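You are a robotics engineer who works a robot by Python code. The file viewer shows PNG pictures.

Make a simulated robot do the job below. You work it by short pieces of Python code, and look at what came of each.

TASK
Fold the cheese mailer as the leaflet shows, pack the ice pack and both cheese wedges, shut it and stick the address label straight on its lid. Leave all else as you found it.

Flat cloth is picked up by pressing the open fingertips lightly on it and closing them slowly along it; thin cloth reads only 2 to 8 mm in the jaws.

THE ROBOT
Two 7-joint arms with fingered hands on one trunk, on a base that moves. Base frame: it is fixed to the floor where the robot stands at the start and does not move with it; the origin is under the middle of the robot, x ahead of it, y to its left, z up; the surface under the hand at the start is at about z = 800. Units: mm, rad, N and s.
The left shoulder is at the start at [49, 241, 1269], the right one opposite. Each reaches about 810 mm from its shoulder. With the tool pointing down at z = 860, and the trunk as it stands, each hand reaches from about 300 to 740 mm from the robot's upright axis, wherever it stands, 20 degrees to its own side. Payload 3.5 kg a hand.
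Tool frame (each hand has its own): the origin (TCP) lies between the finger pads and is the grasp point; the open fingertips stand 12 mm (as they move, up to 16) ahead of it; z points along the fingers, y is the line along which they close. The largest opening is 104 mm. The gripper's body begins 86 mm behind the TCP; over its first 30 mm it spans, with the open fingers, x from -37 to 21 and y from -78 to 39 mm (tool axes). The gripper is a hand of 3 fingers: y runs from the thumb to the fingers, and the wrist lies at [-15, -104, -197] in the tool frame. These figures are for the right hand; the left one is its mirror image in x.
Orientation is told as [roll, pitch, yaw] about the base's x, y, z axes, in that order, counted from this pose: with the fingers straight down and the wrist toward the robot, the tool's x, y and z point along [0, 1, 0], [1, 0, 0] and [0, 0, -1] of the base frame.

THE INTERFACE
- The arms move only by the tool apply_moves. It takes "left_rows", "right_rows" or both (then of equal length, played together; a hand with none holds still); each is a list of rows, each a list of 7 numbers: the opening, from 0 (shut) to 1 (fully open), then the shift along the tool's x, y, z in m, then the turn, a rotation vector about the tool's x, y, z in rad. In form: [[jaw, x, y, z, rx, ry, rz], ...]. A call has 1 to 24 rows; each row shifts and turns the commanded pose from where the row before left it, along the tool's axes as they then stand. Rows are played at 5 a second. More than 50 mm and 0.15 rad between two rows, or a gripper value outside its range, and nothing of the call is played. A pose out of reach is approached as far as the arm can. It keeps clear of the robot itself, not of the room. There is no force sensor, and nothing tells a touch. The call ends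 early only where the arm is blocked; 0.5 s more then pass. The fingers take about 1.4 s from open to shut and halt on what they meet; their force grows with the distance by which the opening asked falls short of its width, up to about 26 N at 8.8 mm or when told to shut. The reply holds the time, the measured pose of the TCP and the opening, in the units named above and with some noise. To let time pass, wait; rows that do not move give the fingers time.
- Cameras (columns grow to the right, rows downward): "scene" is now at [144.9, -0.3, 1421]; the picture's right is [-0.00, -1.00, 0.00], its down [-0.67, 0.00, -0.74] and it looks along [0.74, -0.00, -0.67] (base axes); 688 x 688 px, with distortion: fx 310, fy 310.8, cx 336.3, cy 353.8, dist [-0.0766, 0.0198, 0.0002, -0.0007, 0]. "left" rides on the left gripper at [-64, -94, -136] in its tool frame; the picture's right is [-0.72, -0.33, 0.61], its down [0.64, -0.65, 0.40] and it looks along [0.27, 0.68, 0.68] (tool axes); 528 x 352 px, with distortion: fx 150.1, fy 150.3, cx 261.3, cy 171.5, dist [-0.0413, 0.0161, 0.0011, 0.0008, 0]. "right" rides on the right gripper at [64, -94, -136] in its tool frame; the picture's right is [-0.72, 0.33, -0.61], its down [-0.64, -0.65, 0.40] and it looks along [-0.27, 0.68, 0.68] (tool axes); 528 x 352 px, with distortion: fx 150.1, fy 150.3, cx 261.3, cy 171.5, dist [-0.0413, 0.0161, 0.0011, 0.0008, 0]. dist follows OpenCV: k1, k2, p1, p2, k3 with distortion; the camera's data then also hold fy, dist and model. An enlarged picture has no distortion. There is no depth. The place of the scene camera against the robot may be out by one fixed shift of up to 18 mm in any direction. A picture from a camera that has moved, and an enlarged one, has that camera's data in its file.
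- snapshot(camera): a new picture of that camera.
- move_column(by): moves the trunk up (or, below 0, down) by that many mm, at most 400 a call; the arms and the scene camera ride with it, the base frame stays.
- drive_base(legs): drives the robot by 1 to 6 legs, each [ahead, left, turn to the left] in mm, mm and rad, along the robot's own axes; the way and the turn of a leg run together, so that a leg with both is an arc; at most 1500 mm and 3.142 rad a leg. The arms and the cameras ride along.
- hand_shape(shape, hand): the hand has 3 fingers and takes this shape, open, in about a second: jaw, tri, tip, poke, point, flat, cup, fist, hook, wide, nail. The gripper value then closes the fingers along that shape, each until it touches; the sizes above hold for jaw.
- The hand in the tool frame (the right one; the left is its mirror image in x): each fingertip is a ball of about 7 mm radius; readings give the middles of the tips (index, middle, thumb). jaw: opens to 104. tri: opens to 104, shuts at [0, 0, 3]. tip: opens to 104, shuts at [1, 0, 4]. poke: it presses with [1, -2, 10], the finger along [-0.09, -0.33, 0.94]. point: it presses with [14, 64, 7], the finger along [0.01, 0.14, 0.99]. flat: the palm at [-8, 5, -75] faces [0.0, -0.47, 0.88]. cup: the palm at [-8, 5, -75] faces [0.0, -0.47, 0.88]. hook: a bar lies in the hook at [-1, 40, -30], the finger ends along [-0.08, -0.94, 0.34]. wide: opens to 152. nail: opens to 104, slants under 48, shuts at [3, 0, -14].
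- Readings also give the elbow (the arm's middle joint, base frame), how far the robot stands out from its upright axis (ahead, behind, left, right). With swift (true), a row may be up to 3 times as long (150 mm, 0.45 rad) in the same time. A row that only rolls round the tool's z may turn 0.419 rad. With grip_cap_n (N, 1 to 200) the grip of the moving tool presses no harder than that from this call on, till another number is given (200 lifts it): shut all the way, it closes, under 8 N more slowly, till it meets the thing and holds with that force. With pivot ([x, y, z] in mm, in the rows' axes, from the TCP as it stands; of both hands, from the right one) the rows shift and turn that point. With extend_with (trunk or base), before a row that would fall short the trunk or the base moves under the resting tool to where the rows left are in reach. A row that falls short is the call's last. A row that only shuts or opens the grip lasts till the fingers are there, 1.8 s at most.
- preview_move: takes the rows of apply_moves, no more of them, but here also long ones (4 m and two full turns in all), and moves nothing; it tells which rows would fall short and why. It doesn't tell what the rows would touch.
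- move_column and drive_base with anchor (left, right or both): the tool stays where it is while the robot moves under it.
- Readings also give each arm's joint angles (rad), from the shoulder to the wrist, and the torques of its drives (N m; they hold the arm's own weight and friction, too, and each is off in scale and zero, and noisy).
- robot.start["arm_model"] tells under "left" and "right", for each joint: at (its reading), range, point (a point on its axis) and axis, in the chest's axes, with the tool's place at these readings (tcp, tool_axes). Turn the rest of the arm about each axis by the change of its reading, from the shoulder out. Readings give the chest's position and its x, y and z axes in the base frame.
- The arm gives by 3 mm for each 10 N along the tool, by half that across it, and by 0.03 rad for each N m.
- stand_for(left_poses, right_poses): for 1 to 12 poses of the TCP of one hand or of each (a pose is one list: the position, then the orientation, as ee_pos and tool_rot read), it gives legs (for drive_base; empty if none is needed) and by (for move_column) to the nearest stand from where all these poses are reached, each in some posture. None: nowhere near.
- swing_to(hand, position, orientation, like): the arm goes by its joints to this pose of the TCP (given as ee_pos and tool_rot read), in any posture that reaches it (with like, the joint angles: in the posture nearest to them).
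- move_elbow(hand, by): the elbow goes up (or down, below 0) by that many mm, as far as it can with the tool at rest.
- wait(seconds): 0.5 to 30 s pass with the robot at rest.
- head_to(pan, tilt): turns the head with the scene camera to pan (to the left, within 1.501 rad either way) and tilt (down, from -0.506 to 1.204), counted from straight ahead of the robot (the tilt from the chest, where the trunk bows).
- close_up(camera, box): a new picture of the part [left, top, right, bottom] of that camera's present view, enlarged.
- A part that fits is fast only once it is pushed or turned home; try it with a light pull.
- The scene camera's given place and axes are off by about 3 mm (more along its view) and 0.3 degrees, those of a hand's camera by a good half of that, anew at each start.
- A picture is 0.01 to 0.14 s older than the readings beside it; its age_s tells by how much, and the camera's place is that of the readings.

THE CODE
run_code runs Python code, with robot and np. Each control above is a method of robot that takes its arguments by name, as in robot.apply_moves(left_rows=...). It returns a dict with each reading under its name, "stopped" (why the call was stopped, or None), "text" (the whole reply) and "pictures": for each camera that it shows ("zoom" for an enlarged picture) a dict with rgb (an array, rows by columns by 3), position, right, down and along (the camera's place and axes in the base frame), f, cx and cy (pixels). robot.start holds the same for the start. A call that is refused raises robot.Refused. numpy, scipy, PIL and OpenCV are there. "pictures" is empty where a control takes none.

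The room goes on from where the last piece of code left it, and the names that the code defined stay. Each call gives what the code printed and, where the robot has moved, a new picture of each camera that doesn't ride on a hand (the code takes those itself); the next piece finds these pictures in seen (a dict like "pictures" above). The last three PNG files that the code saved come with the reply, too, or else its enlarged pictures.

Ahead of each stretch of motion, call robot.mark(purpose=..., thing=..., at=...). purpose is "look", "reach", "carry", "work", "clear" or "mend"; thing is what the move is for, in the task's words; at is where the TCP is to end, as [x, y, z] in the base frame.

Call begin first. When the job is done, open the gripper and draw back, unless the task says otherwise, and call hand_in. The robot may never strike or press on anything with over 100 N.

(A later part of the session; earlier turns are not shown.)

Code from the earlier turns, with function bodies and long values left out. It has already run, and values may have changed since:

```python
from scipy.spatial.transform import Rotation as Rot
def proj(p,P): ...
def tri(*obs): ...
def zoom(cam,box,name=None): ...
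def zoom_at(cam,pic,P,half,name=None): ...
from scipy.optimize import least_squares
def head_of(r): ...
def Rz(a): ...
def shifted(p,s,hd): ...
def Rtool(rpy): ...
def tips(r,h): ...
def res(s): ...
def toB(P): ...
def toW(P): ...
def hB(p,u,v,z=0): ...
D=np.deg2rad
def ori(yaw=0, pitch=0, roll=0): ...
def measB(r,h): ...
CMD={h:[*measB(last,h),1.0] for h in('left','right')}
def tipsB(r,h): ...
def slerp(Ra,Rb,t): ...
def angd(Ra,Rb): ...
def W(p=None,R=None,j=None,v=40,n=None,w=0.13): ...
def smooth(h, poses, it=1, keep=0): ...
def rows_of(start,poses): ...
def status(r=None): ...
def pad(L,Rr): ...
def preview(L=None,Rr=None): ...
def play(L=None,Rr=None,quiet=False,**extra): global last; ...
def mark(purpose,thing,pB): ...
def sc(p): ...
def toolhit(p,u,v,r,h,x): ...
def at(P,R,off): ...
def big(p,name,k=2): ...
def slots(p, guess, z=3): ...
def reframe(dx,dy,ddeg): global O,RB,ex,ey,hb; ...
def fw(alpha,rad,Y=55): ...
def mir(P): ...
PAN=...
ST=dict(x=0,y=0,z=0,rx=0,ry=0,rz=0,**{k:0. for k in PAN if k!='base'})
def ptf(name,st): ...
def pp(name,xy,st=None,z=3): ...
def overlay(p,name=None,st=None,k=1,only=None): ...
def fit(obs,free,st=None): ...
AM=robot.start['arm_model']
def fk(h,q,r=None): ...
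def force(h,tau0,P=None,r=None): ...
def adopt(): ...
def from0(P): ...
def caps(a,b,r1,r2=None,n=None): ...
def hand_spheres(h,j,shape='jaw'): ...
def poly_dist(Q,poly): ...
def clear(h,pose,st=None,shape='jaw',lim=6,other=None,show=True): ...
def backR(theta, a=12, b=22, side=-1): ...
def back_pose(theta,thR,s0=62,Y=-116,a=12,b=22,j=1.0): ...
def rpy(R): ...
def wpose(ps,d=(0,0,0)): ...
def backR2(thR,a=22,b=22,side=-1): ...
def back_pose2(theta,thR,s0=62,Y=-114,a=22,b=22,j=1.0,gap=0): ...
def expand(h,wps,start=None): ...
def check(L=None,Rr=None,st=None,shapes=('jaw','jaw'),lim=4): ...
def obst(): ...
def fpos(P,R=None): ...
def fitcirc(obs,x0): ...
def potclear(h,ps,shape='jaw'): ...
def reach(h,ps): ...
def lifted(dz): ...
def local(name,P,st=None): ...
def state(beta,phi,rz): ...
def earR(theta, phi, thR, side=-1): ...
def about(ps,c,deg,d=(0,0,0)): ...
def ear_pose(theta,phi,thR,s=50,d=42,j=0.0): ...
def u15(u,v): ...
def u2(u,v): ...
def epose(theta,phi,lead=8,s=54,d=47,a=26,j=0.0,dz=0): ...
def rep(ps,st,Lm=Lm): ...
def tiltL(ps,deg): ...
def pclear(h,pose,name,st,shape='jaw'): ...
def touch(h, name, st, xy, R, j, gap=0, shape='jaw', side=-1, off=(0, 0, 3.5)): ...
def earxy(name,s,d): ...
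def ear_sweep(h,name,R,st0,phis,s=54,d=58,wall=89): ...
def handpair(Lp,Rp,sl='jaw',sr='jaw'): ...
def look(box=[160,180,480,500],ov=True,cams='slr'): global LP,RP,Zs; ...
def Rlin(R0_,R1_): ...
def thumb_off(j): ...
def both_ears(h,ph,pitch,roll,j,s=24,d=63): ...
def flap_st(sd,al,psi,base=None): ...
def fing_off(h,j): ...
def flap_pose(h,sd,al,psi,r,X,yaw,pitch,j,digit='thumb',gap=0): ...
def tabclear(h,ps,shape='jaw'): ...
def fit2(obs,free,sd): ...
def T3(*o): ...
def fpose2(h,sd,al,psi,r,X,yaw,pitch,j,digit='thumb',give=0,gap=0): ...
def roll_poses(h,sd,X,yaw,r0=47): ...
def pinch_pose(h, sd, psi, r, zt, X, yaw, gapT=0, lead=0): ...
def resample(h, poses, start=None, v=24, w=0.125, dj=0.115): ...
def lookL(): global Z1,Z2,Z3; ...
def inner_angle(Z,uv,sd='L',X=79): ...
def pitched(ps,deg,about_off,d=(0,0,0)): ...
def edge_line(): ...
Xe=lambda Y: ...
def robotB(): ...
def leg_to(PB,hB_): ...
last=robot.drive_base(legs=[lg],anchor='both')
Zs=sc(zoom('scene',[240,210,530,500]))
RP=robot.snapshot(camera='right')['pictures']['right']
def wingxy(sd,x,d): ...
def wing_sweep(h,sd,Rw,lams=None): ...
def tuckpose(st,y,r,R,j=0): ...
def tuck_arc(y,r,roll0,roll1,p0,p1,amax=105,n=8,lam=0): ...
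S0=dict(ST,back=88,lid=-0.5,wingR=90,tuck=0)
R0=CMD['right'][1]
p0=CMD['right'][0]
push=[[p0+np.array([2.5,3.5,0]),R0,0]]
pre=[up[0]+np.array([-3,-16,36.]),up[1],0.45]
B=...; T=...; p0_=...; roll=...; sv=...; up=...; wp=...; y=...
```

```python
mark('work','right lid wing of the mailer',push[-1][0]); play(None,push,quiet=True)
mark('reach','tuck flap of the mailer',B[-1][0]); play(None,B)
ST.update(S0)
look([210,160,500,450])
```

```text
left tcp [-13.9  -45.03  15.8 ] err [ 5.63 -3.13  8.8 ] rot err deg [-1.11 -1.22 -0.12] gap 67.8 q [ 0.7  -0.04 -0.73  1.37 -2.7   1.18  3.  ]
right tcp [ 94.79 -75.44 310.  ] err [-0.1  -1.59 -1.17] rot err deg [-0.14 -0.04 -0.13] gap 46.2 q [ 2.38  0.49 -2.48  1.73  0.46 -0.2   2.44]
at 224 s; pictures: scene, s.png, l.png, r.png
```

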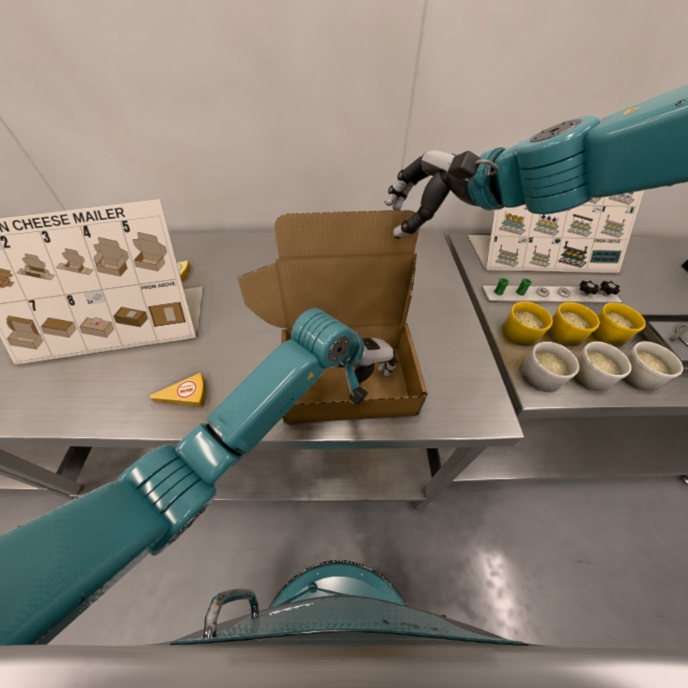

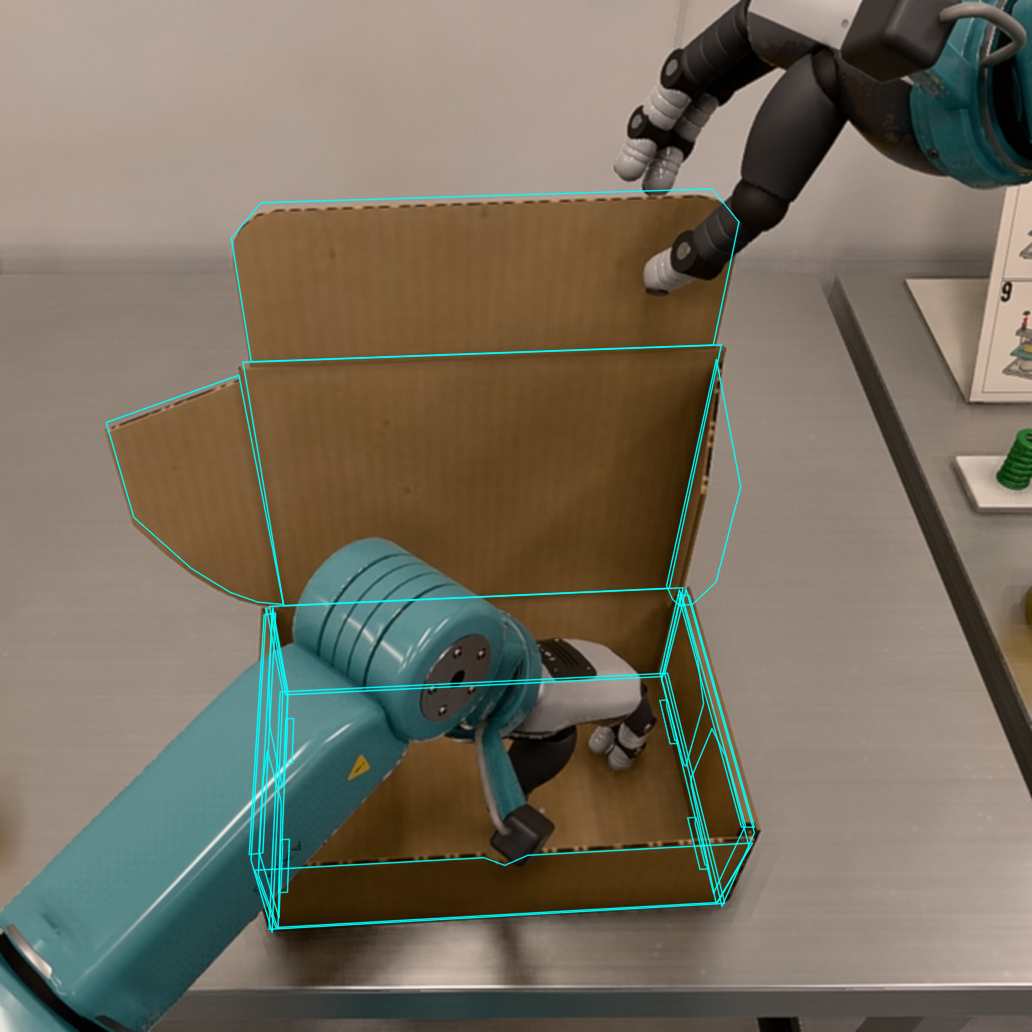

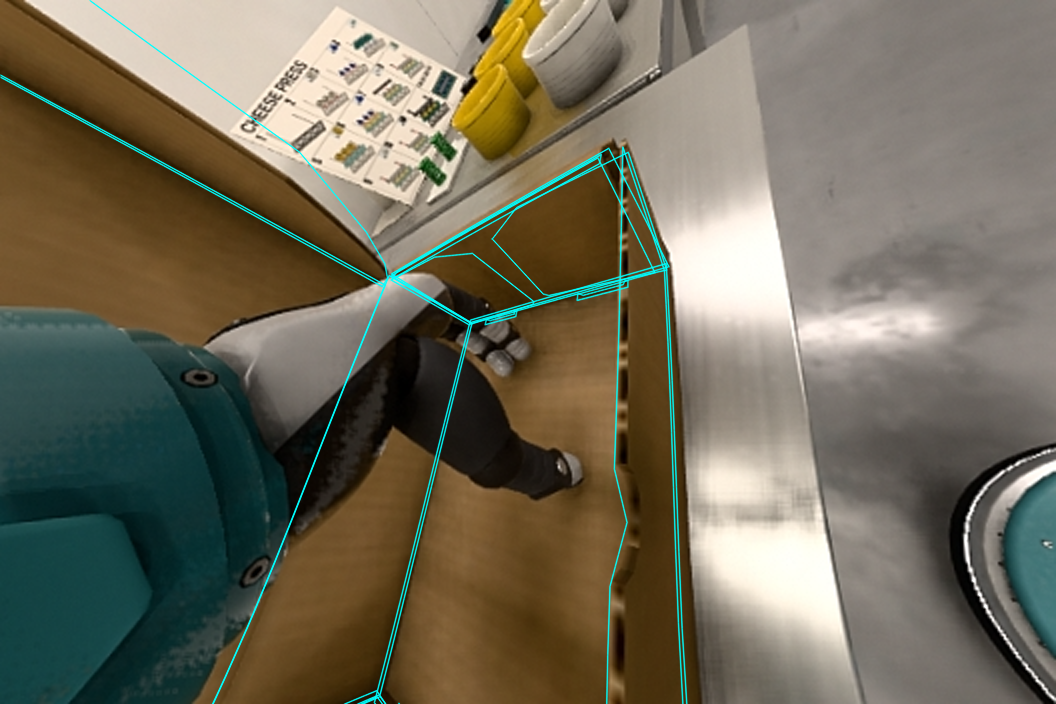

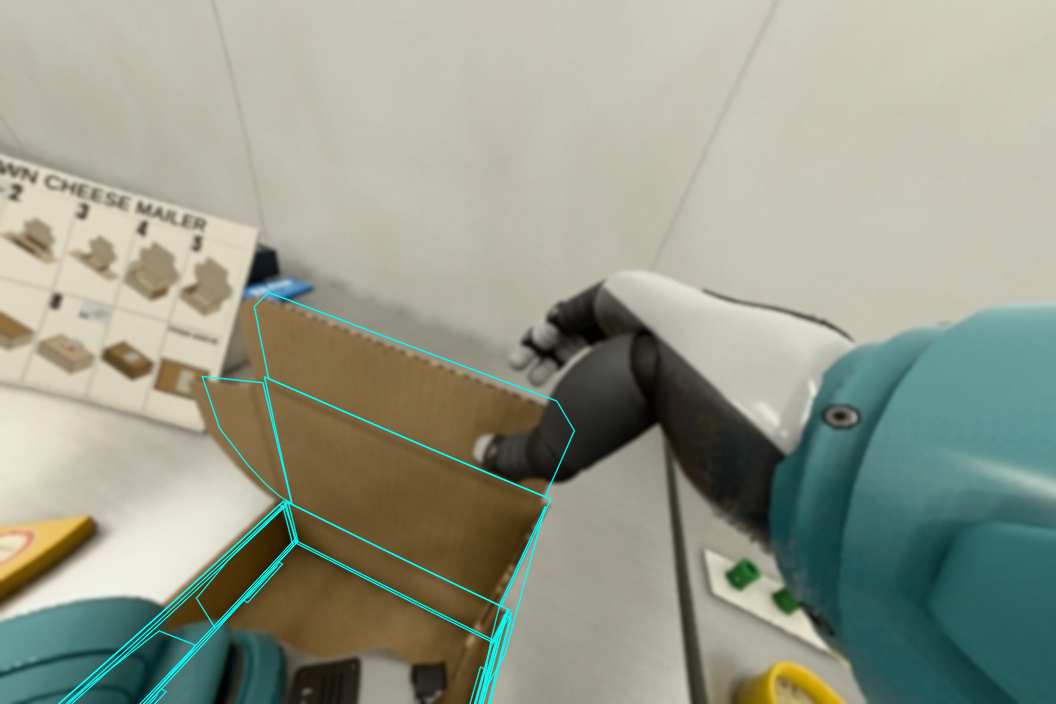

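```python
obs=[(Zs,u15(704,491),'wingR',(300,-190)),(Zs,u15(106,431),'wingL',(300,190)),(Zs,u15(724,347),'lid',(331,-117)),(Zs,u15(243,367),'lid',(331,117)),(Zs,u15(712,197),'tuck',(407,-98)),(Zs,u15(261,212),'tuck',(407,98)),(RP,u2(195,379),'wingL',(300,190))]
fit(obs,['lid','wingR','tuck'])
print(pp('tuck',[(392,-72,1.5)],ST),pp('tuck',[(407,-72,1.5)],ST),pp('tuck',[(331,-72,1.5)],ST),tipsB(last,'right'))
S0=dict(ST)
def tuck_arc(y,r,roll,p0,p1,angs,amax=105):
    out=[]
    for a in angs:
        st=dict(S0,tuck=a); pit=p0+(p1-p0)*a/amax
        R=Rot.from_euler('y',-D(pit)).as_matrix()@ori(0,0,roll)
        out.append((tuckpose(st,y,r,R),st))
    return out
T=tuck_arc(-72,60,32,16,86,[0,10,21,32,43,54,65,76,87,98])
for p,s in T: print(np.round(p[0],1),s['tuck'])
```

```text
{'lid': 1.2, 'wingR': 103.8, 'tuck': 0.3} res [0.97 2.18 1.33 0.58 1.45 0.83 0.82]
[ 90.83 -72.   308.43] [ 90.96 -72.   323.43] [ 90.28 -72.   247.43] [[123.18 -68.62 317.7 ]
 [127.03 -82.94 310.05]
 [ 66.32 -73.64 298.66]]
[ 90.3 -73.9 310.3] 0
[ 79.6 -73.9 309.4] 10
[ 68.1 -73.9 306.3] 21
[ 57.4 -73.9 301.1] 32
[ 47.9 -73.9 294. ] 43
[ 39.9 -73.9 285.2] 54
[ 33.7 -73.9 275.1] 65
[ 29.6 -73.9 264. ] 76
[ 27.6 -73.9 252.3] 87
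[ 27.8 -73.9 240.4] 98
at 224 s; pictures: none, as the robot has not moved
```

```python
T=tuck_arc(-72,59,32,16,84,[0,10,21,32,43,54,65,76,87,98])
g=T[0][0]
C=[[g[0]+np.array([2,0,0]),g[1],0.33],[g[0],g[1],0.2],[g[0],g[1],0.0],[g[0],g[1],0.0]]
print(preview(None,C+[p for p,_ in T[1:]])[:40])
mark('work','tuck flap of the mailer',T[-1][0][0])
play(None,C,grip_cap_n=16); print(tipsB(last,'right'))
play(None,[p for p,_ in T[1:]]); print(tipsB(last,'right'))
ST.update(T[-1][1]); look([210,160,500,450])
```

```text
13 rows: every row is in reach
right fingertips at the last pose, as now bent (base frame): [[824.0, -850.0, 1070.0], [838.0, -860.0, 1069.0], [818.0, -859.0, 1010.0]]
every row is in reach
right fingertips a
left tcp [-13.62 -45.16  15.6 ] err [ 5.9  -3.26  8.6 ] rot err deg [-1.21 -1.08 -0.12] gap 67.7 q [ 0.7  -0.04 -0.73  1.37 -2.7   1.18  3.  ]
right tcp [ 90.79 -77.46 308.1 ] err [ 0.47 -3.61 -1.18] rot err deg [-0.08  0.13 -0.22] gap 0.0 q [ 2.38  0.51 -2.48  1.76  0.46 -0.21  2.43]
[[ 93.07 -68.4  309.71]
 [ 94.07 -83.65 301.25]
 [ 81.28 -75.37 303.91]]
left tcp [-12.58 -44.31  14.8 ] err [ 6.95 -2.42  7.8 ] rot err deg [-1.13 -1.09 -0.06] gap 67.8 q [ 0.69 -0.04 -0.73  1.37 -2.7   1.18  3.  ]
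right tcp [ 28.82 -74.99 248.7 ] err [ 0.   -1.13  8.07] rot err deg [ 0.35 -1.15  0.08] gap 0.0 q [ 1.38  0.75 -2.01  1.81 -1.39 -1.24  2.65]
[[ 30.95 -69.48 252.54]
 [ 39.01 -82.27 252.04]
 [ 29.29 -72.83 240.12]]
at 230 s; pictures: scene, s.png, l.png, r.png
```

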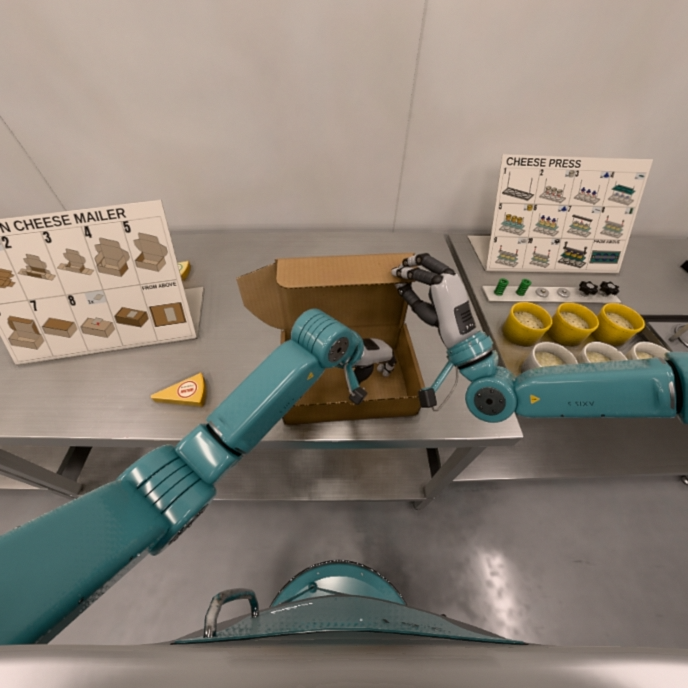

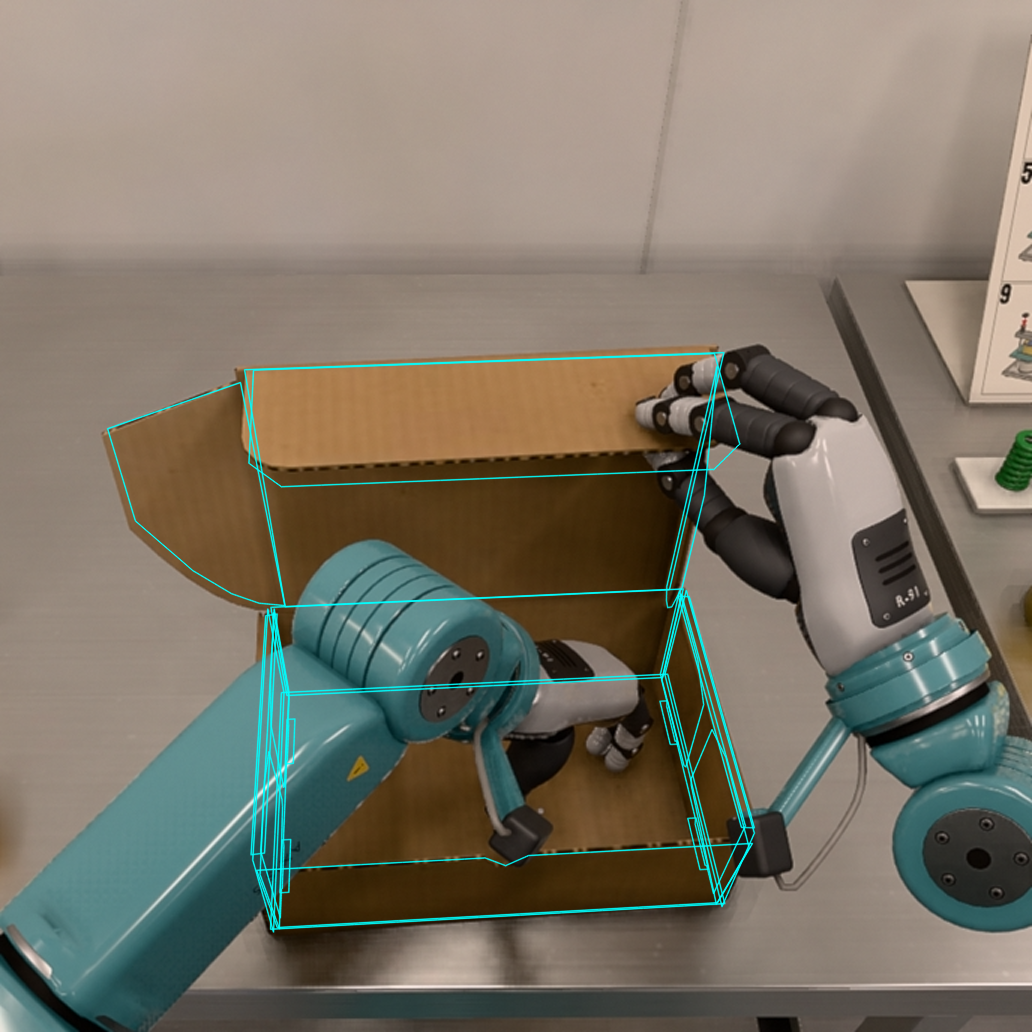

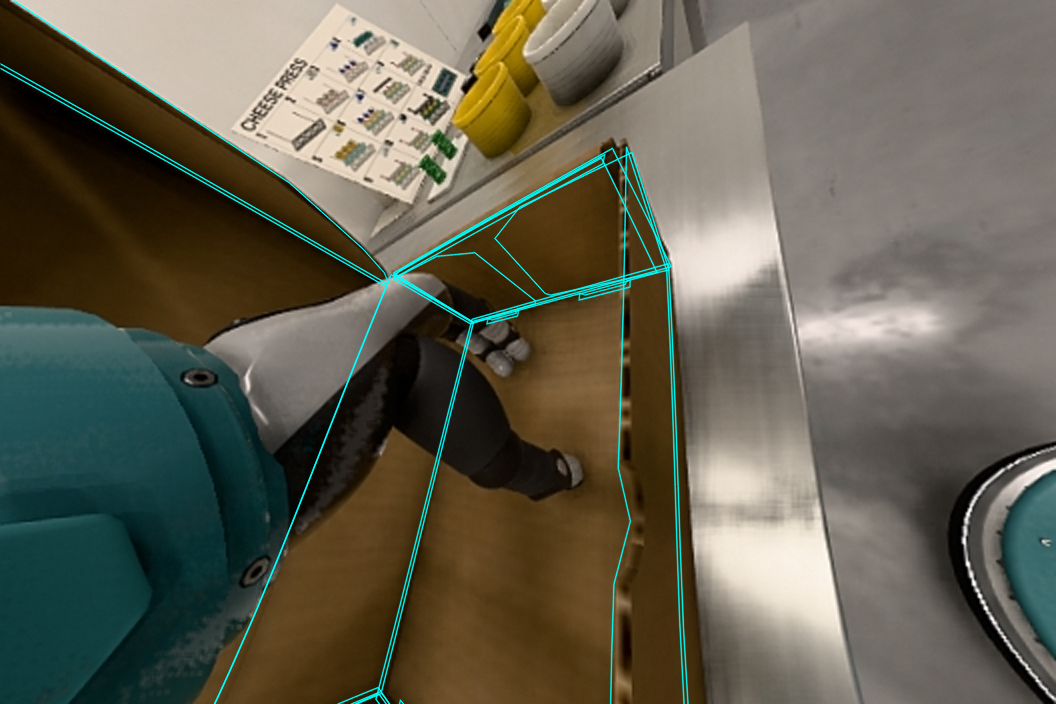

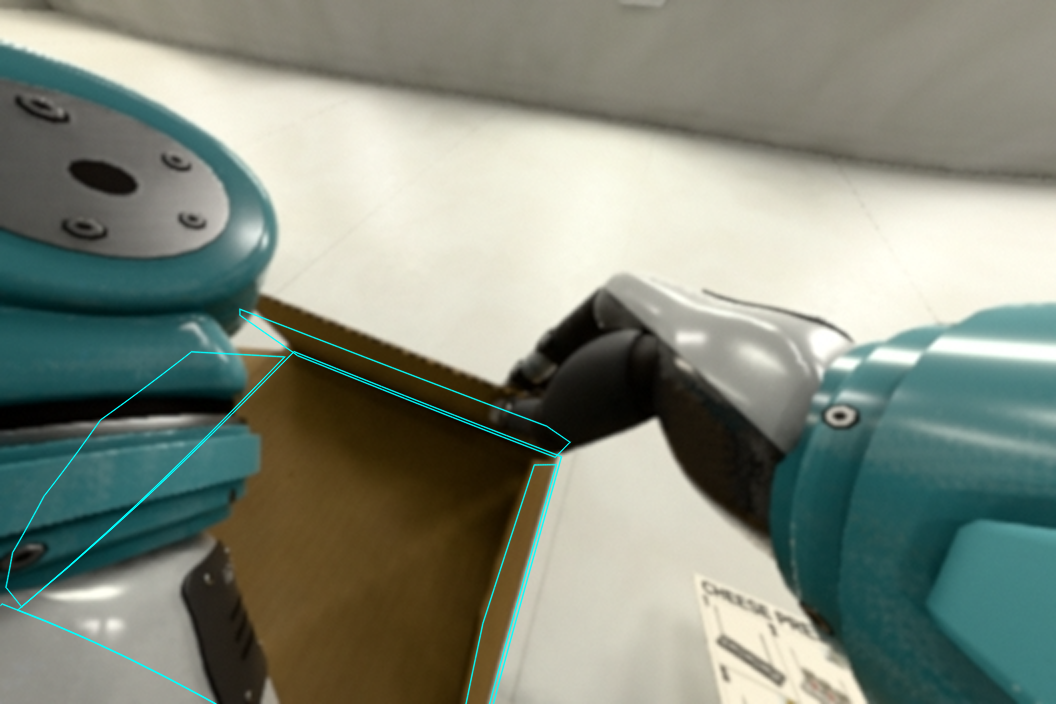

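```python
obs=[(Zs,u15(102,434),'wingL',(300,190)),(Zs,u15(718,348),'lid',(331,-117)),(Zs,u15(236,369),'lid',(331,117)),(Zs,u15(275,470),'tuck',(407,98)),(RP,u2(262,297),'tuck',(407,98)),(Zs,u15(270,932),'base',(-85,130)),(Zs,u15(719,905),'base',(-85,-130))]
print(PAN['base'][2])
fit(obs,['lid','tuck','x','y','rz'])
overlay(Zs,'s.png',k=1.5)
```

```text
[(-85, -129), (-85, 129), (85, 129), (85, -129)]
{'lid': 0.0, 'tuck': 90.0, 'x': -1.3, 'y': 1.5, 'rz': 0.6} res [2.27 0.53 1.5  2.18 4.06 1.78 3.49]
at 230 s; pictures: s.png
```

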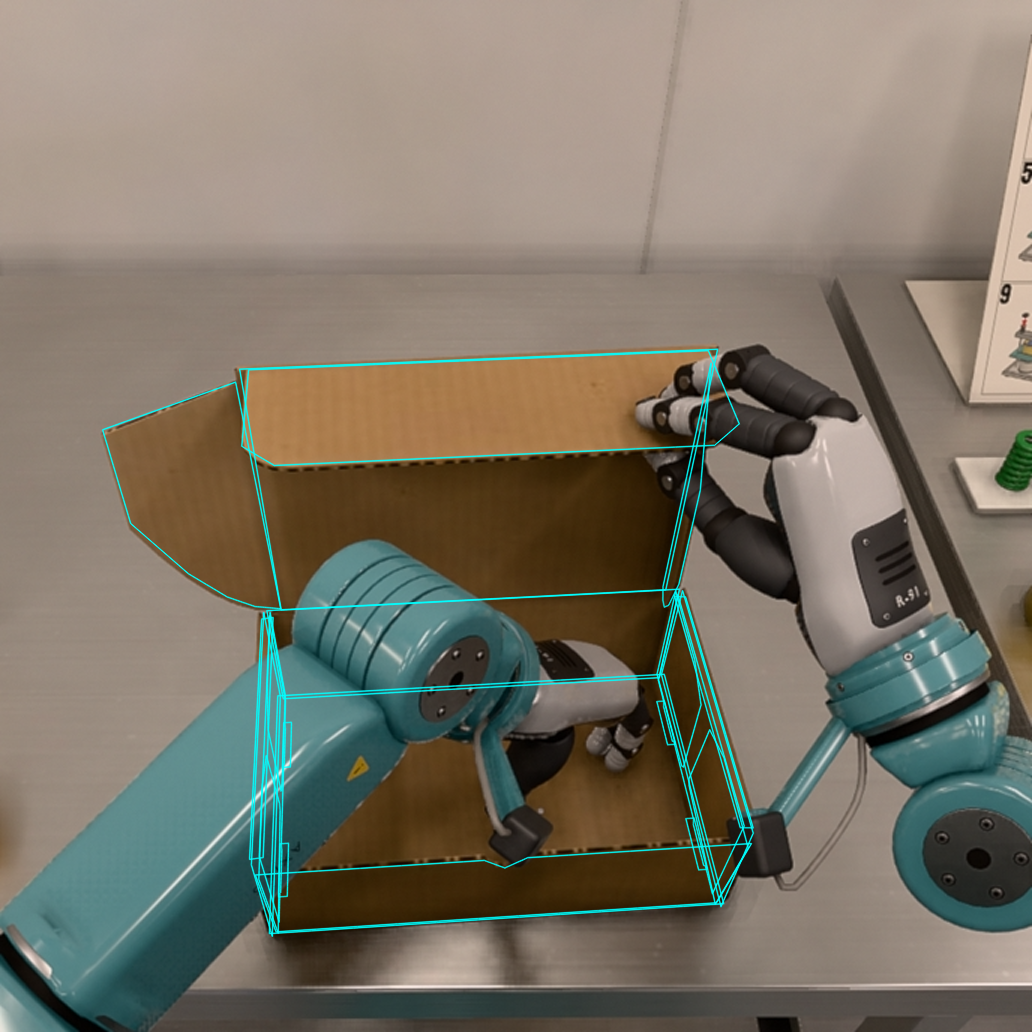

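```python
adopt(); S0=dict(ST,tuck=0)
Tb=tuck_arc(-74,60,32,16,84,[84,70,57])
rel=[[Tb[0][0][0],Tb[0][0][1],0.05],[Tb[1][0][0]+np.array([-2,0,1]),Tb[1][0][1],0.17],[Tb[2][0][0]+np.array([-5,-2,2]),Tb[2][0][1],0.29]]
e=rel[-1]; rel.append([e[0]-e[1][:,2]*18,e[1],0.40])
S1=dict(ST,tuck=60)
hold=[np.array([-22,40,7.]),ori(50,-1.5),0.66]
Rw=[[e[0]-e[1][:,2]*40+np.array([-10,0,-8]),slerp(e[1],hold[1],0.08),0.5],[np.array([-35,-70,250.]),slerp(e[1],hold[1],0.4),0.66],[np.array([-38,-15,175.]),slerp(e[1],hold[1],0.8),0.66],[np.array([-25,36,105.]),hold[1],0.66],[np.array([-22,40,26.]),hold[1],0.66]]
R2=resample('right',Rw,start=rel[-1],v=28)+[[np.array([-22,40,14.]),hold[1],0.66],hold]
RR=rel+R2
sv=ST.copy(); ST.update(S1)
WL=wing_sweep('left','L',Rlin(ori(0,-4,-62),ori(0,6,-60)))
ST.update(sv)
p0,R0,_=CMD['left']; tg=WL[0][0]
Lw=[[p0+np.array([0,3,25]),R0,0.62],[p0+np.array([-2,14,110]),slerp(R0,tg[1],0.05),0.4],[np.array([-28,40,135.]),slerp(R0,tg[1],0.25),0.15],[np.array([-10,150,135.]),slerp(R0,tg[1],0.55),0],[np.array([45,215,130.]),slerp(R0,tg[1],0.8),0],[np.array([98,220,129.]),slerp(R0,tg[1],0.95),0],[tg[0]+np.array([11,34,-3]),tg[1],0],[tg[0]+np.array([8,0,0]),tg[1],0]]
LL=smooth('left',resample('left',Lw,v=30),1,1)
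print(len(LL),len(RR))
preview(LL+[p for p,_ in WL],None); preview(None,RR)
print(np.round(tg[0],1))
```

```text
17 20
26 rows: left hand would fall short: row 11, 12, 13 (row 11: the arm would meet the robot's body; short by 31.0 mm and 0.07 rad; another posture of the arm reaches the last pose; with extend_with the robot looks for a place from which the rows are in reach)
left fingertips at the last pose, as now bent (base frame): [[803.0, -673.0, 942.0], [799.0, -666.0, 927.0], [728.0, -712.0, 933.0]]
20 rows: right hand would fall short: row 12, 13, 14, 15, 16, 17, 18, 19, 20 (row 12: the arm would meet the other arm; short by 7.0 mm and 0.035 rad; the last pose is in reach with the trunk moved by -200.0 mm; with extend_with the robot looks for a place from which the rows are in reach)
right fingertips at the last pose, as now bent (base frame): [[723.0, -772.0, 803.0], [738.0, -775.0, 803.0], [723.0, -785.0, 805.0]]
[109.7 166.1 134.4]
at 230 s; pictures: scene
```

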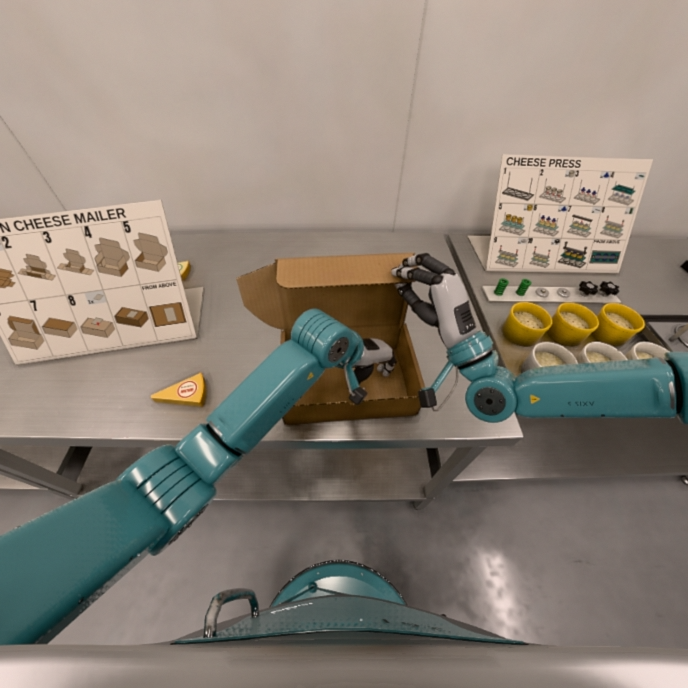

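```python
for h in ('left','right'):
    print(h,np.round(AM[h]['at'],2),np.round(AM[h]['range'],2).tolist())
    print(np.round(AM[h]['axis'],2).tolist())
def ik(h,pose,q0,qn=None,w=0.02,r=None):
    rg=np.array(AM[h]['range']); qn=np.array(q0 if qn is None else qn,float)
    def res(q):
        p,R,_,_=fk(h,q,r); return np.r_[(p-pose[0])/100,Rot.from_matrix(R@pose[1].T).as_rotvec()*2,w*(q-qn)]
    f=least_squares(res,np.clip(q0,rg[:,0]+0.03,rg[:,1]-0.03),bounds=(rg[:,0]+0.02,rg[:,1]-0.02))
    return f.x,round(float(np.linalg.norm(f.fun[:6])*100),1)
q=np.array(last['left_joint angles']); print(np.round(q,2))
for p in LL[::2]+[p for p,_ in WL]:
    q,e=ik('left',p,q); print(np.round(p[0]),np.round(q,2),e,np.round(fk('left',q)[2][3]))
```

```text
left [ 0.37  0.21 -0.26  2.39  0.11 -2.    0.36] [[-1.15, 2.97], [-0.4, 2.57], [-2.57, 2.57], [0.03, 2.51], [-2.86, 2.86], [-2.01, 2.01], [-3.0, 3.0]]
[[0.0, -1.0, 0.0], [0.93, 0.0, 0.36], [-0.36, -0.21, 0.91], [-0.16, -0.95, -0.28], [-0.36, 0.32, -0.87], [-0.26, -0.94, -0.23], [-0.66, 0.0, 0.75]]
right [ 0.62  0.34 -0.54  2.23  0.25 -1.94  0.68] [[-1.15, 2.97], [-0.4, 2.57], [-2.57, 2.57], [0.03, 2.51], [-2.86, 2.86], [-2.01, 2.01], [-3.0, 3.0]]
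[[0.0, -1.0, 0.0], [-0.81, 0.0, -0.58], [0.55, -0.34, -0.77], [0.25, -0.81, 0.53], [0.3, 0.59, 0.75], [0.47, -0.77, 0.42], [0.66, 0.0, -0.75]]
[ 0.7  -0.04 -0.73  1.37 -2.7   1.18  3.  ]
[-19. -40.  36.] [ 0.68 -0.06 -0.66  1.45 -2.73  1.3   2.98] 0.0 [-261.  237.  167.]
[-20. -31.  93.] [ 0.68 -0.11 -0.54  1.58 -2.75  1.49  2.98] 0.0 [-259.  226.  170.]
[-24.   5. 126.] [ 0.62 -0.12 -0.36  1.75 -2.73  1.63  2.98] 0.0 [-272.  227.  161.]
[-24.  62. 135.] [ 0.54 -0.11 -0.11  1.86 -2.63  1.69  2.98] 0.0 [-292.  239.  147.]
[-15. 119. 135.] [ 0.5  -0.09  0.13  1.86 -2.51  1.73  2.98] 0.0 [-299.  252.  141.]
[  8. 171. 133.] [ 0.55 -0.09  0.36  1.75 -2.42  1.75  2.98] 0.0 [-288.  259.  146.]
[ 48. 210. 130.] [ 0.66 -0.08  0.56  1.53 -2.42  1.72  2.98] 0.0 [-259.  265.  164.]
[100. 211. 130.] [ 0.83 -0.11  0.73  1.27 -2.53  1.62  2.98] 0.0 [-225.  256.  193.]
[118. 166. 134.] [ 0.89 -0.24  0.82  1.24 -2.66  1.55  2.98] 0.0 [-218.  218.  210.]
[110. 166. 134.] [ 0.88 -0.26  0.83  1.29 -2.67  1.58  2.98] 0.0 [-223.  213.  207.]
[ 91. 168. 135.] [ 0.83 -0.32  0.85  1.43 -2.68  1.62  2.98] 0.0 [-237.  197.  199.]
[ 78. 168. 135.] [ 0.78 -0.36  0.85  1.53 -2.68  1.63  2.98] 0.0 [-249.  186.  193.]
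[ 60. 164. 133.] [ 0.7  -0.38  0.81  1.61 -2.62  1.63  2.98] 6.3 [-268.  181.  180.]
[ 46. 154. 131.] [ 0.61 -0.38  0.73  1.67 -2.54  1.57  2.98] 15.8 [-289.  181.  166.]
[ 38. 138. 132.] [ 0.51 -0.38  0.64  1.72 -2.46  1.48  2.98] 25.3 [-313.  180.  153.]
[ 37. 125. 134.] [ 0.49 -0.38  0.59  1.71 -2.44  1.44  2.98] 29.6 [-318.  180.  151.]
[ 42. 114. 137.] [ 0.49 -0.38  0.56  1.69 -2.43  1.4   2.98] 32.6 [-318.  179.  152.]
[ 46. 102. 138.] [ 0.49 -0.38  0.53  1.66 -2.43  1.36  2.98] 35.0 [-317.  178.  152.]
at 230 s; pictures: none, as the robot has not moved
```

```python
def left_plan(Ra,Rb):
    sv=ST.copy(); ST.update(S1); WL=wing_sweep('left','L',Rlin(Ra,Rb)); ST.update(sv)
    p0,R0,_=CMD['left']; tg=WL[0][0]
    Lw=[[p0+np.array([0,3,25]),R0,0.62],[p0+np.array([-2,14,110]),slerp(R0,tg[1],0.05),0.4],[np.array([-28,40,135.]),slerp(R0,tg[1],0.25),0.15],[np.array([-10,150,135.]),slerp(R0,tg[1],0.55),0],[np.array([45,215,130.]),slerp(R0,tg[1],0.8),0],[np.array([98,220,129.]),slerp(R0,tg[1],0.95),0],[tg[0]+np.array([11,34,-3]),tg[1],0],[tg[0]+np.array([8,0,0]),tg[1],0]]
    LL=smooth('left',resample('left',Lw,v=30),1,1); return LL,WL
for a,b in (((-90,45),(-80,45)),((-80,30),(-75,30)),((-95,55),(-70,55))):
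    LL,WL=left_plan(ori(*a),ori(*b)); print(a,b)
    preview(LL+[p for p,_ in WL],None)
    q=np.array(last['left_joint angles'])
    for i,p in enumerate(LL[::2]+[p for p,_ in WL]):
        q,e=ik('left',p,q)
        if i in (4,9,13,17): print('  ',np.round(p[0]),np.round(q,2),e,np.round(fk('left',q)[2][3]),np.round(fk('left',q)[2][5]))
    for p,s in WL[::2]: print('  ',np.round(p[0]),end=' '); clear('left',p,s,'jaw',7)
```

```text
(-90, 45) (-80, 45)
26 rows: left hand would fall short: row 8, 9 (row 8: the arm is stretched; short by 41.0 mm and 0.087 rad; another posture of the arm reaches the last pose; with extend_with the robot looks for a place from which the rows are in reach)
left fingertips at the last pose, as now bent (base frame): [[775.0, -717.0, 964.0], [788.0, -707.0, 964.0], [744.0, -664.0, 905.0]]
   [-15. 121. 135.] [ 0.54  0.27 -0.15  1.78 -1.99  1.46  2.44] 0.0 [-285.  352.  155.] [-45. 287. 282.]
   [113. 165. 135.] [ 1.23  0.22 -0.01  0.2  -1.64  1.62  1.29] 16.6 [-155.  333.  306.] [105. 376. 210.]
   [ 48. 156. 132.] [ 1.24  0.22  0.01  0.05 -1.61  1.7   1.21] 39.4 [-155.  333.  306.] [ 88. 377. 174.]
   [ 44. 104. 139.] [ 1.24  0.13  0.01  0.05 -1.61  1.62  1.23] 53.3 [-151.  306.  305.] [ 94. 324. 173.]
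   [113. 165. 135.] {'index-wingL': 0.0, 'palm-wingL': 4.8}
   [ 79. 168. 136.] {'itip-wingL': 0.0, 'index-wingL': 0.9}
   [ 48. 156. 132.] {'itip-wingL': 0.0, 'index-wingL': 2.0}
   [ 37. 127. 135.] {'itip-wingL': 0.0, 'mtip-wingL': 0.3, 'index-wingL': 2.1, 'middle-wingL': 2.4}
   [ 44. 104. 139.] {'mtip-wingL': 0.0, 'middle-wingL': 2.1}
(-80, 30) (-75, 30)
26 rows: every row is in reach
left fingertips at the last pose, as now bent (base frame): [[780.0, -721.0, 955.0], [793.0, -710.0, 955.0], [737.0, -661.0, 914.0]]
   [-14. 123. 135.] [ 0.57  0.27 -0.2   1.84 -2.14  1.51  2.57] 0.0 [-279.  350.  158.] [-54. 267. 302.]
   [118. 165. 135.] [ 1.05  0.22 -0.06  0.74 -1.8   1.5   1.71] 0.0 [-179.  333.  255.] [100. 354. 254.]
   [ 48. 157. 133.] [ 0.68  0.24 -0.01  1.38 -1.82  1.48  2.02] 0.0 [-252.  346.  176.] [ 18. 344. 252.]
   [ 43. 104. 140.] [ 0.66  0.16 -0.07  1.47 -1.91  1.41  2.12] 0.0 [-255.  319.  169.] [  9. 290. 258.]
   [118. 165. 135.] {'palm-wingL': 0.0, 'index-wingL': 3.2}
   [ 80. 168. 136.] {'index-wingL': 0.0, 'palm-wingL': 1.5, 'itip-wingL': 1.9}
   [ 48. 157. 133.] {'itip-wingL': 0.0, 'index-wingL': 0.8}
   [ 37. 128. 136.] {'itip-wingL': 0.0, 'index-wingL': 0.4, 'mtip-wingL': 1.8, 'middle-wingL': 2.2}
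   [ 43. 104. 140.] {'mtip-wingL': 0.0, 'middle-wingL': 0.7}
(-95, 55) (-70, 55)
26 rows: left hand would fall short: row 7, 8, 9, 10 (row 7: the arm is stretched; short by 9.0 mm and 0.035 rad; another posture of the arm reaches the last pose; with extend_with the robot looks for a place from which the rows are in reach)
left fingertips at the last pose, as now bent (base frame): [[777.0, -711.0, 968.0], [789.0, -699.0, 968.0], [746.0, -673.0, 900.0]]
   [-15. 119. 135.] [ 0.53  0.26 -0.12  1.73 -1.91  1.45  2.36] 0.0 [-289.  350.  152.] [-40. 297. 268.]
   [108. 166. 135.] [ 1.19  0.23  0.01  0.2  -1.52  1.69  1.25] 35.9 [-160.  336.  292.] [ 94. 382. 184.]
   [ 47. 156. 132.] [ 1.14  0.23  0.07  0.05 -1.45  1.7   1.12] 42.6 [-166.  338.  282.] [ 64. 384. 128.]
   [ 45. 103. 139.] [ 1.13  0.13  0.09  0.05 -1.42  1.59  1.09] 64.6 [-164.  310.  276.] [ 66. 329. 118.]
   [108. 166. 135.] {'index-wingL': 0.0, 'itip-wingL': 3.5}
   [ 79. 168. 135.] {'itip-wingL': 0.0, 'index-wingL': 1.3}
   [ 47. 156. 132.] {'itip-wingL': 0.0, 'index-wingL': 2.5}
   [ 36. 127. 135.] {'itip-wingL': 0.0, 'index-wingL': 3.0, 'mtip-wingL': 3.2, 'middle-wingL': 6.3}
   [ 45. 103. 139.] {'mtip-wingL': 0.0, 'middle-wingL': 3.3, 'itip-wingL': 6.2}
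at 230 s; pictures: scene
```

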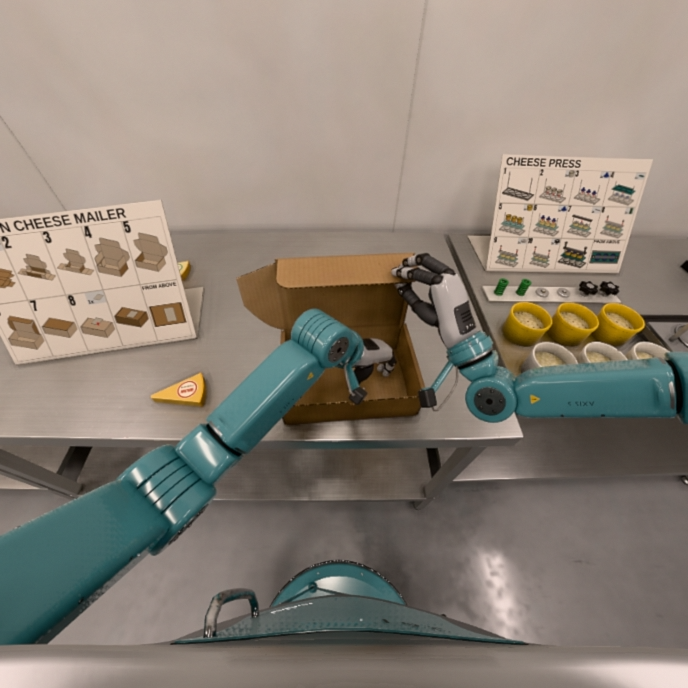

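```python
def oriz(tilt,spin,yaw=0):
    # fingers toward -Y and down by tilt; spin 0: closing line along X, spin 90: fingers on top
    return Rz(D(yaw))@ori(0,0,-tilt)@Rot.from_euler('z',D(spin)).as_matrix()
print(np.round(oriz(60,45),2))
for t,s in ((55,35),(55,45),(60,45),(55,55)):
    LL,WL=left_plan(oriz(t,s,-4),oriz(t,s+5,6)); print(t,s)
    tx=preview(LL+[p for p,_ in WL],None)
    q=np.array(last['left_joint angles'])
    for i,p in enumerate(LL[::2]+[p for p,_ in WL]):
        q,e=ik('left',p,q)
        if i in (4,7,9,13,17): print('  ',np.round(p[0]),np.round(q,2),e,np.round(fk('left',q)[2][3]),np.round(fk('left',q)[2][5]))
    for p,s_ in WL[::2]: print('  ',np.round(p[0]),end=' '); clear('left',p,s_,'jaw',7)
```

```text
[[ 0.71  0.71  0.  ]
 [ 0.35 -0.35 -0.87]
 [-0.61  0.61 -0.5 ]]
55 35
26 rows: every row is in reach
left fingertips at the last pose, as now bent (base frame): [[799.0, -692.0, 960.0], [804.0, -680.0, 949.0], [729.0, -694.0, 913.0]]
   [-15. 118. 135.] [ 0.48  0.14 -0.04  1.85 -2.22  1.52  2.83] 0.0 [-300.  318.  140.] [-61. 281. 281.]
   [ 98. 212. 130.] [ 0.77  0.2   0.29  1.01 -1.82  1.43  2.43] 0.0 [-232.  341.  192.] [ 38. 417. 194.]
   [106. 166. 135.] [ 0.77  0.12  0.27  1.02 -1.84  1.36  2.47] 0.0 [-230.  315.  189.] [ 44. 374. 189.]
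   [ 46. 153. 132.] [ 0.46  0.02  0.29  1.51 -1.89  1.31  2.6 ] 0.0 [-308.  292.  135.] [-39. 354. 182.]
   [ 47. 101. 138.] [ 0.44 -0.08  0.22  1.58 -2.    1.21  2.64] 0.0 [-316.  259.  132.] [-45. 300. 187.]
   [106. 166. 135.] {'thumb-wingL': 0.0, 'ttip-wingL': 2.1}
   [ 76. 167. 135.] {'ttip-wingL': 0.0, 'thumb-wingL': 2.1, 'itip-wingL': 4.1}
   [ 46. 153. 132.] {'itip-wingL': 0.0, 'ttip-wingL': 2.2, 'index-wingL': 4.3, 'thumb-wingL': 6.1}
   [ 37. 127. 135.] {'itip-wingL': 0.0, 'index-wingL': 3.5, 'mtip-wingL': 6.7}
   [ 47. 101. 138.] {'mtip-wingL': 0.0, 'itip-wingL': 0.8, 'middle-wingL': 2.1, 'index-wingL': 2.9}
55 45
26 rows: every row is in reach
left fingertips at the last pose, as now bent (base frame): [[794.0, -697.0, 964.0], [802.0, -685.0, 954.0], [731.0, -689.0, 909.0]]
   [-15. 118. 135.] [ 0.49  0.18 -0.07  1.83 -2.15  1.49  2.76] 0.0 [-299.  327.  142.] [-58. 284. 278.]
   [ 97. 212. 130.] [ 0.83  0.24  0.25  0.86 -1.72  1.48  2.21] 0.0 [-220.  349.  206.] [ 49. 423. 185.]
   [105. 166. 135.] [ 0.83  0.15  0.24  0.86 -1.73  1.41  2.23] 0.0 [-217.  323.  203.] [ 56. 380. 179.]
   [ 46. 154. 132.] [ 0.5   0.06  0.28  1.4  -1.76  1.34  2.39] 0.0 [-296.  303.  141.] [-24. 362. 173.]
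   [ 46. 102. 138.] [ 0.47 -0.04  0.21  1.49 -1.86  1.25  2.42] 0.0 [-306.  272.  136.] [-32. 308. 178.]
   [105. 166. 135.] {'thumb-wingL': 0.0, 'ttip-wingL': 1.3, 'itip-wingL': 6.9}
   [ 75. 166. 135.] {'ttip-wingL': 0.0, 'itip-wingL': 1.6, 'thumb-wingL': 2.1, 'index-wingL': 4.7}
   [ 46. 154. 132.] {'itip-wingL': 0.0, 'index-wingL': 4.0, 'ttip-wingL': 4.1}
   [ 37. 127. 135.] {'itip-wingL': 0.0, 'index-wingL': 3.4, 'mtip-wingL': 5.4}
   [ 46. 102. 138.] {'mtip-wingL': 0.0, 'middle-wingL': 2.2, 'itip-wingL': 2.8, 'index-wingL': 5.0}
60 45
26 rows: every row is in reach
left fingertips at the last pose, as now bent (base frame): [[793.0, -695.0, 965.0], [801.0, -683.0, 956.0], [732.0, -691.0, 907.0]]
   [-15. 118. 135.] [ 0.47  0.17 -0.05  1.82 -2.12  1.47  2.74] 0.0 [-302.  327.  140.] [-58. 289. 272.]
   [ 97. 212. 130.] [ 0.85  0.24  0.28  0.76 -1.67  1.49  2.16] 0.1 [-216.  349.  210.] [ 49. 427. 167.]
   [104. 166. 135.] [ 0.85  0.15  0.28  0.77 -1.67  1.43  2.17] 0.0 [-213.  323.  207.] [ 56. 383. 160.]
   [ 46. 153. 131.] [ 0.5   0.04  0.31  1.34 -1.69  1.35  2.33] 0.0 [-296.  298.  141.] [-25. 364. 154.]
   [ 46. 103. 138.] [ 0.47 -0.06  0.26  1.43 -1.78  1.25  2.36] 0.0 [-307.  266.  136.] [-32. 311. 159.]
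   [104. 166. 135.] {'thumb-wingL': 0.0, 'ttip-wingL': 1.0, 'itip-wingL': 6.6}
   [ 75. 167. 135.] {'ttip-wingL': 0.0, 'itip-wingL': 2.0, 'thumb-wingL': 2.2, 'index-wingL': 5.4}
   [ 46. 153. 131.] {'itip-wingL': 0.0, 'ttip-wingL': 3.2, 'index-wingL': 4.3}
   [ 37. 127. 134.] {'itip-wingL': 0.0, 'index-wingL': 3.8, 'mtip-wingL': 4.6}
   [ 46. 103. 138.] {'mtip-wingL': 0.0, 'middle-wingL': 2.5, 'itip-wingL': 3.5, 'index-wingL': 6.0}
55 55
26 rows: left hand would fall short: row 8 (row 8: the arm is stretched; short by 4.0 mm and 0.017 rad; another posture of the arm reaches the last pose; with extend_with the robot looks for a place from which the rows are in reach)
left fingertips at the last pose, as now bent (base frame): [[789.0, -701.0, 966.0], [799.0, -690.0, 959.0], [734.0, -683.0, 905.0]]
   [-15. 117. 135.] [ 0.49  0.2  -0.08  1.81 -2.1   1.47  2.68] 0.0 [-298.  333.  144.] [-55. 287. 276.]
   [ 96. 212. 130.] [ 0.92  0.26  0.22  0.66 -1.65  1.54  1.97] 0.1 [-203.  354.  228.] [ 63. 428. 178.]
   [103. 166. 135.] [ 0.93  0.18  0.21  0.65 -1.65  1.49  1.97] 0.0 [-198.  330.  226.] [ 71. 384. 171.]
   [ 47. 154. 132.] [ 0.56  0.1   0.26  1.29 -1.66  1.41  2.18] 0.0 [-281.  311.  150.] [ -8. 369. 166.]
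   [ 45. 103. 139.] [ 0.52 -0.    0.21  1.39 -1.75  1.31  2.22] 0.0 [-293.  280.  142.] [-17. 316. 171.]
   [103. 166. 135.] {'thumb-wingL': 0.0, 'ttip-wingL': 0.9, 'itip-wingL': 3.7, 'index-wingL': 5.2}
   [ 75. 166. 135.] {'itip-wingL': 0.0, 'ttip-wingL': 1.1, 'index-wingL': 2.8, 'thumb-wingL': 3.2}
   [ 47. 154. 132.] {'itip-wingL': 0.0, 'index-wingL': 3.7, 'ttip-wingL': 5.9}
   [ 37. 127. 135.] {'itip-wingL': 0.0, 'index-wingL': 3.2, 'mtip-wingL': 4.0}
   [ 45. 103. 139.] {'mtip-wingL': 0.0, 'middle-wingL': 2.3, 'itip-wingL': 4.9}
at 230 s; pictures: scene
```

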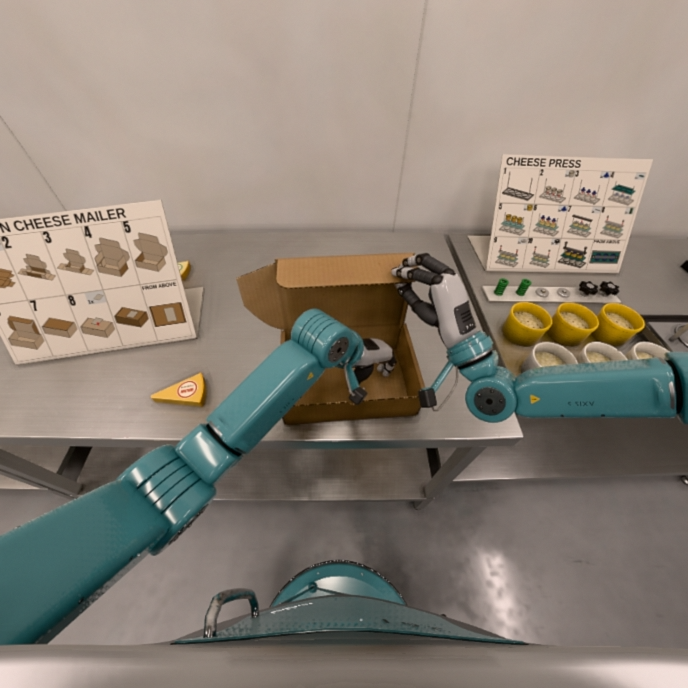

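```python
LL,WL=left_plan(oriz(55,38,-4),oriz(55,42,6))
Lall=[CMD['left']]*2+LL
Rall=RR[:4]+resample('right',[Rw[0]],start=RR[3],v=14)
Rall=Rall+resample('right',Rw[1:],start=Rall[-1],v=28)+[[np.array([-22,40,14.]),hold[1],0.66],hold]
print(len(Lall),len(Rall))
Lp,Rp_,n=pad(Lall,Rall)
for i in range(n):
    a=clear('left',Lp[i],S1,'jaw',10,[*Rp_[i],'jaw'],False); b=clear('right',Rp_[i],S1,'jaw',10,None,False)
    print(i,np.round(Lp[i][0]),np.round(Rp_[i][0]),{k:v for k,v in a.items() if 'base' not in k and 'table' not in k},{k:v for k,v in b.items() if 'base' not in k and 'table' not in k})
preview(Lall,Rall)
```

```text
19 21
0 [-19. -43.   7.] [ 31. -76. 257.] {'hands': 75.7} {'index-tuck': 1.4, 'middle-tuck': -3.4, 'mtip-tuck': 4.7, 'itip-tuck': 6.7}
1 [-19. -43.   7.] [ 33. -76. 272.] {'hands': 103.8} {'index-tuck': -1.4, 'middle-tuck': -0.3, 'mtip-tuck': -2.5, 'itip-tuck': -3.1}
2 [-19. -40.  36.] [ 37. -78. 286.] {'hands': 102.9} {}
3 [-19. -36.  65.] [ 25. -87. 295.] {'hands': 98.0} {}
4 [-20. -31.  93.] [ 12. -93. 296.] {'hands': 80.6} {}
5 [-22. -19. 114.] [ -0. -99. 298.] {'hands': 76.5} {}
6 [-24.   4. 126.] [-11. -90. 283.] {'hands': 77.4} {'mtip-tuck': 9.7}
7 [-26.  32. 132.] [-23. -80. 267.] {'hands': 94.8} {'mtip-tuck': 8.9}
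8 [-24.  61. 134.] [-34. -71. 252.] {'hands': 98.7} {}
9 [-20.  89. 135.] [-36. -57. 233.] {'hands': 105.8} {}
10 [-15. 118. 135.] [-36. -43. 213.] {'hands': 117.6} {}
11 [ -7. 145. 135.] [-37. -29. 194.] {'hands': 126.3} {}
12 [  7. 170. 133.] [-38. -15. 175.] {'hands': 135.2} {}
13 [ 26. 192. 132.] [-34.   1. 152.] {'hands': 138.3} {}
14 [ 47. 209. 130.] [-30.  18. 130.] {'hands': 143.1} {}
15 [ 73. 217. 130.] [-26.  34. 108.] {'hands': 137.7} {}
16 [ 98. 212. 130.] [-24.  37.  81.] {'hands': 139.8} {}
17 [117. 195. 132.] [-23.  39.  54.] {'hands': 140.7} {}
18 [114. 166. 135.] [-22.  40.  26.] {'thumb-wingL': 7.5, 'ttip-wingL': 9.9, 'hands': 125.6} {}
19 [114. 166. 135.] [-22.  40.  14.] {'thumb-wingL': 7.5, 'ttip-wingL': 9.9, 'hands': 130.6} {}
20 [114. 166. 135.] [-22.  40.   7.] {'thumb-wingL': 7.5, 'ttip-wingL': 9.9, 'hands': 133.6} {}
21 rows: every row is in reach
left fingertips at the last pose, as now bent (base frame): [[832.0, -610.0, 955.0], [839.0, -599.0, 944.0], [762.0, -602.0, 910.0]]
right fingertips at the last pose, as now bent (base frame): [[723.0, -772.0, 803.0], [738.0, -775.0, 803.0], [723.0, -785.0, 805.0]]
at 230 s; pictures: scene
```

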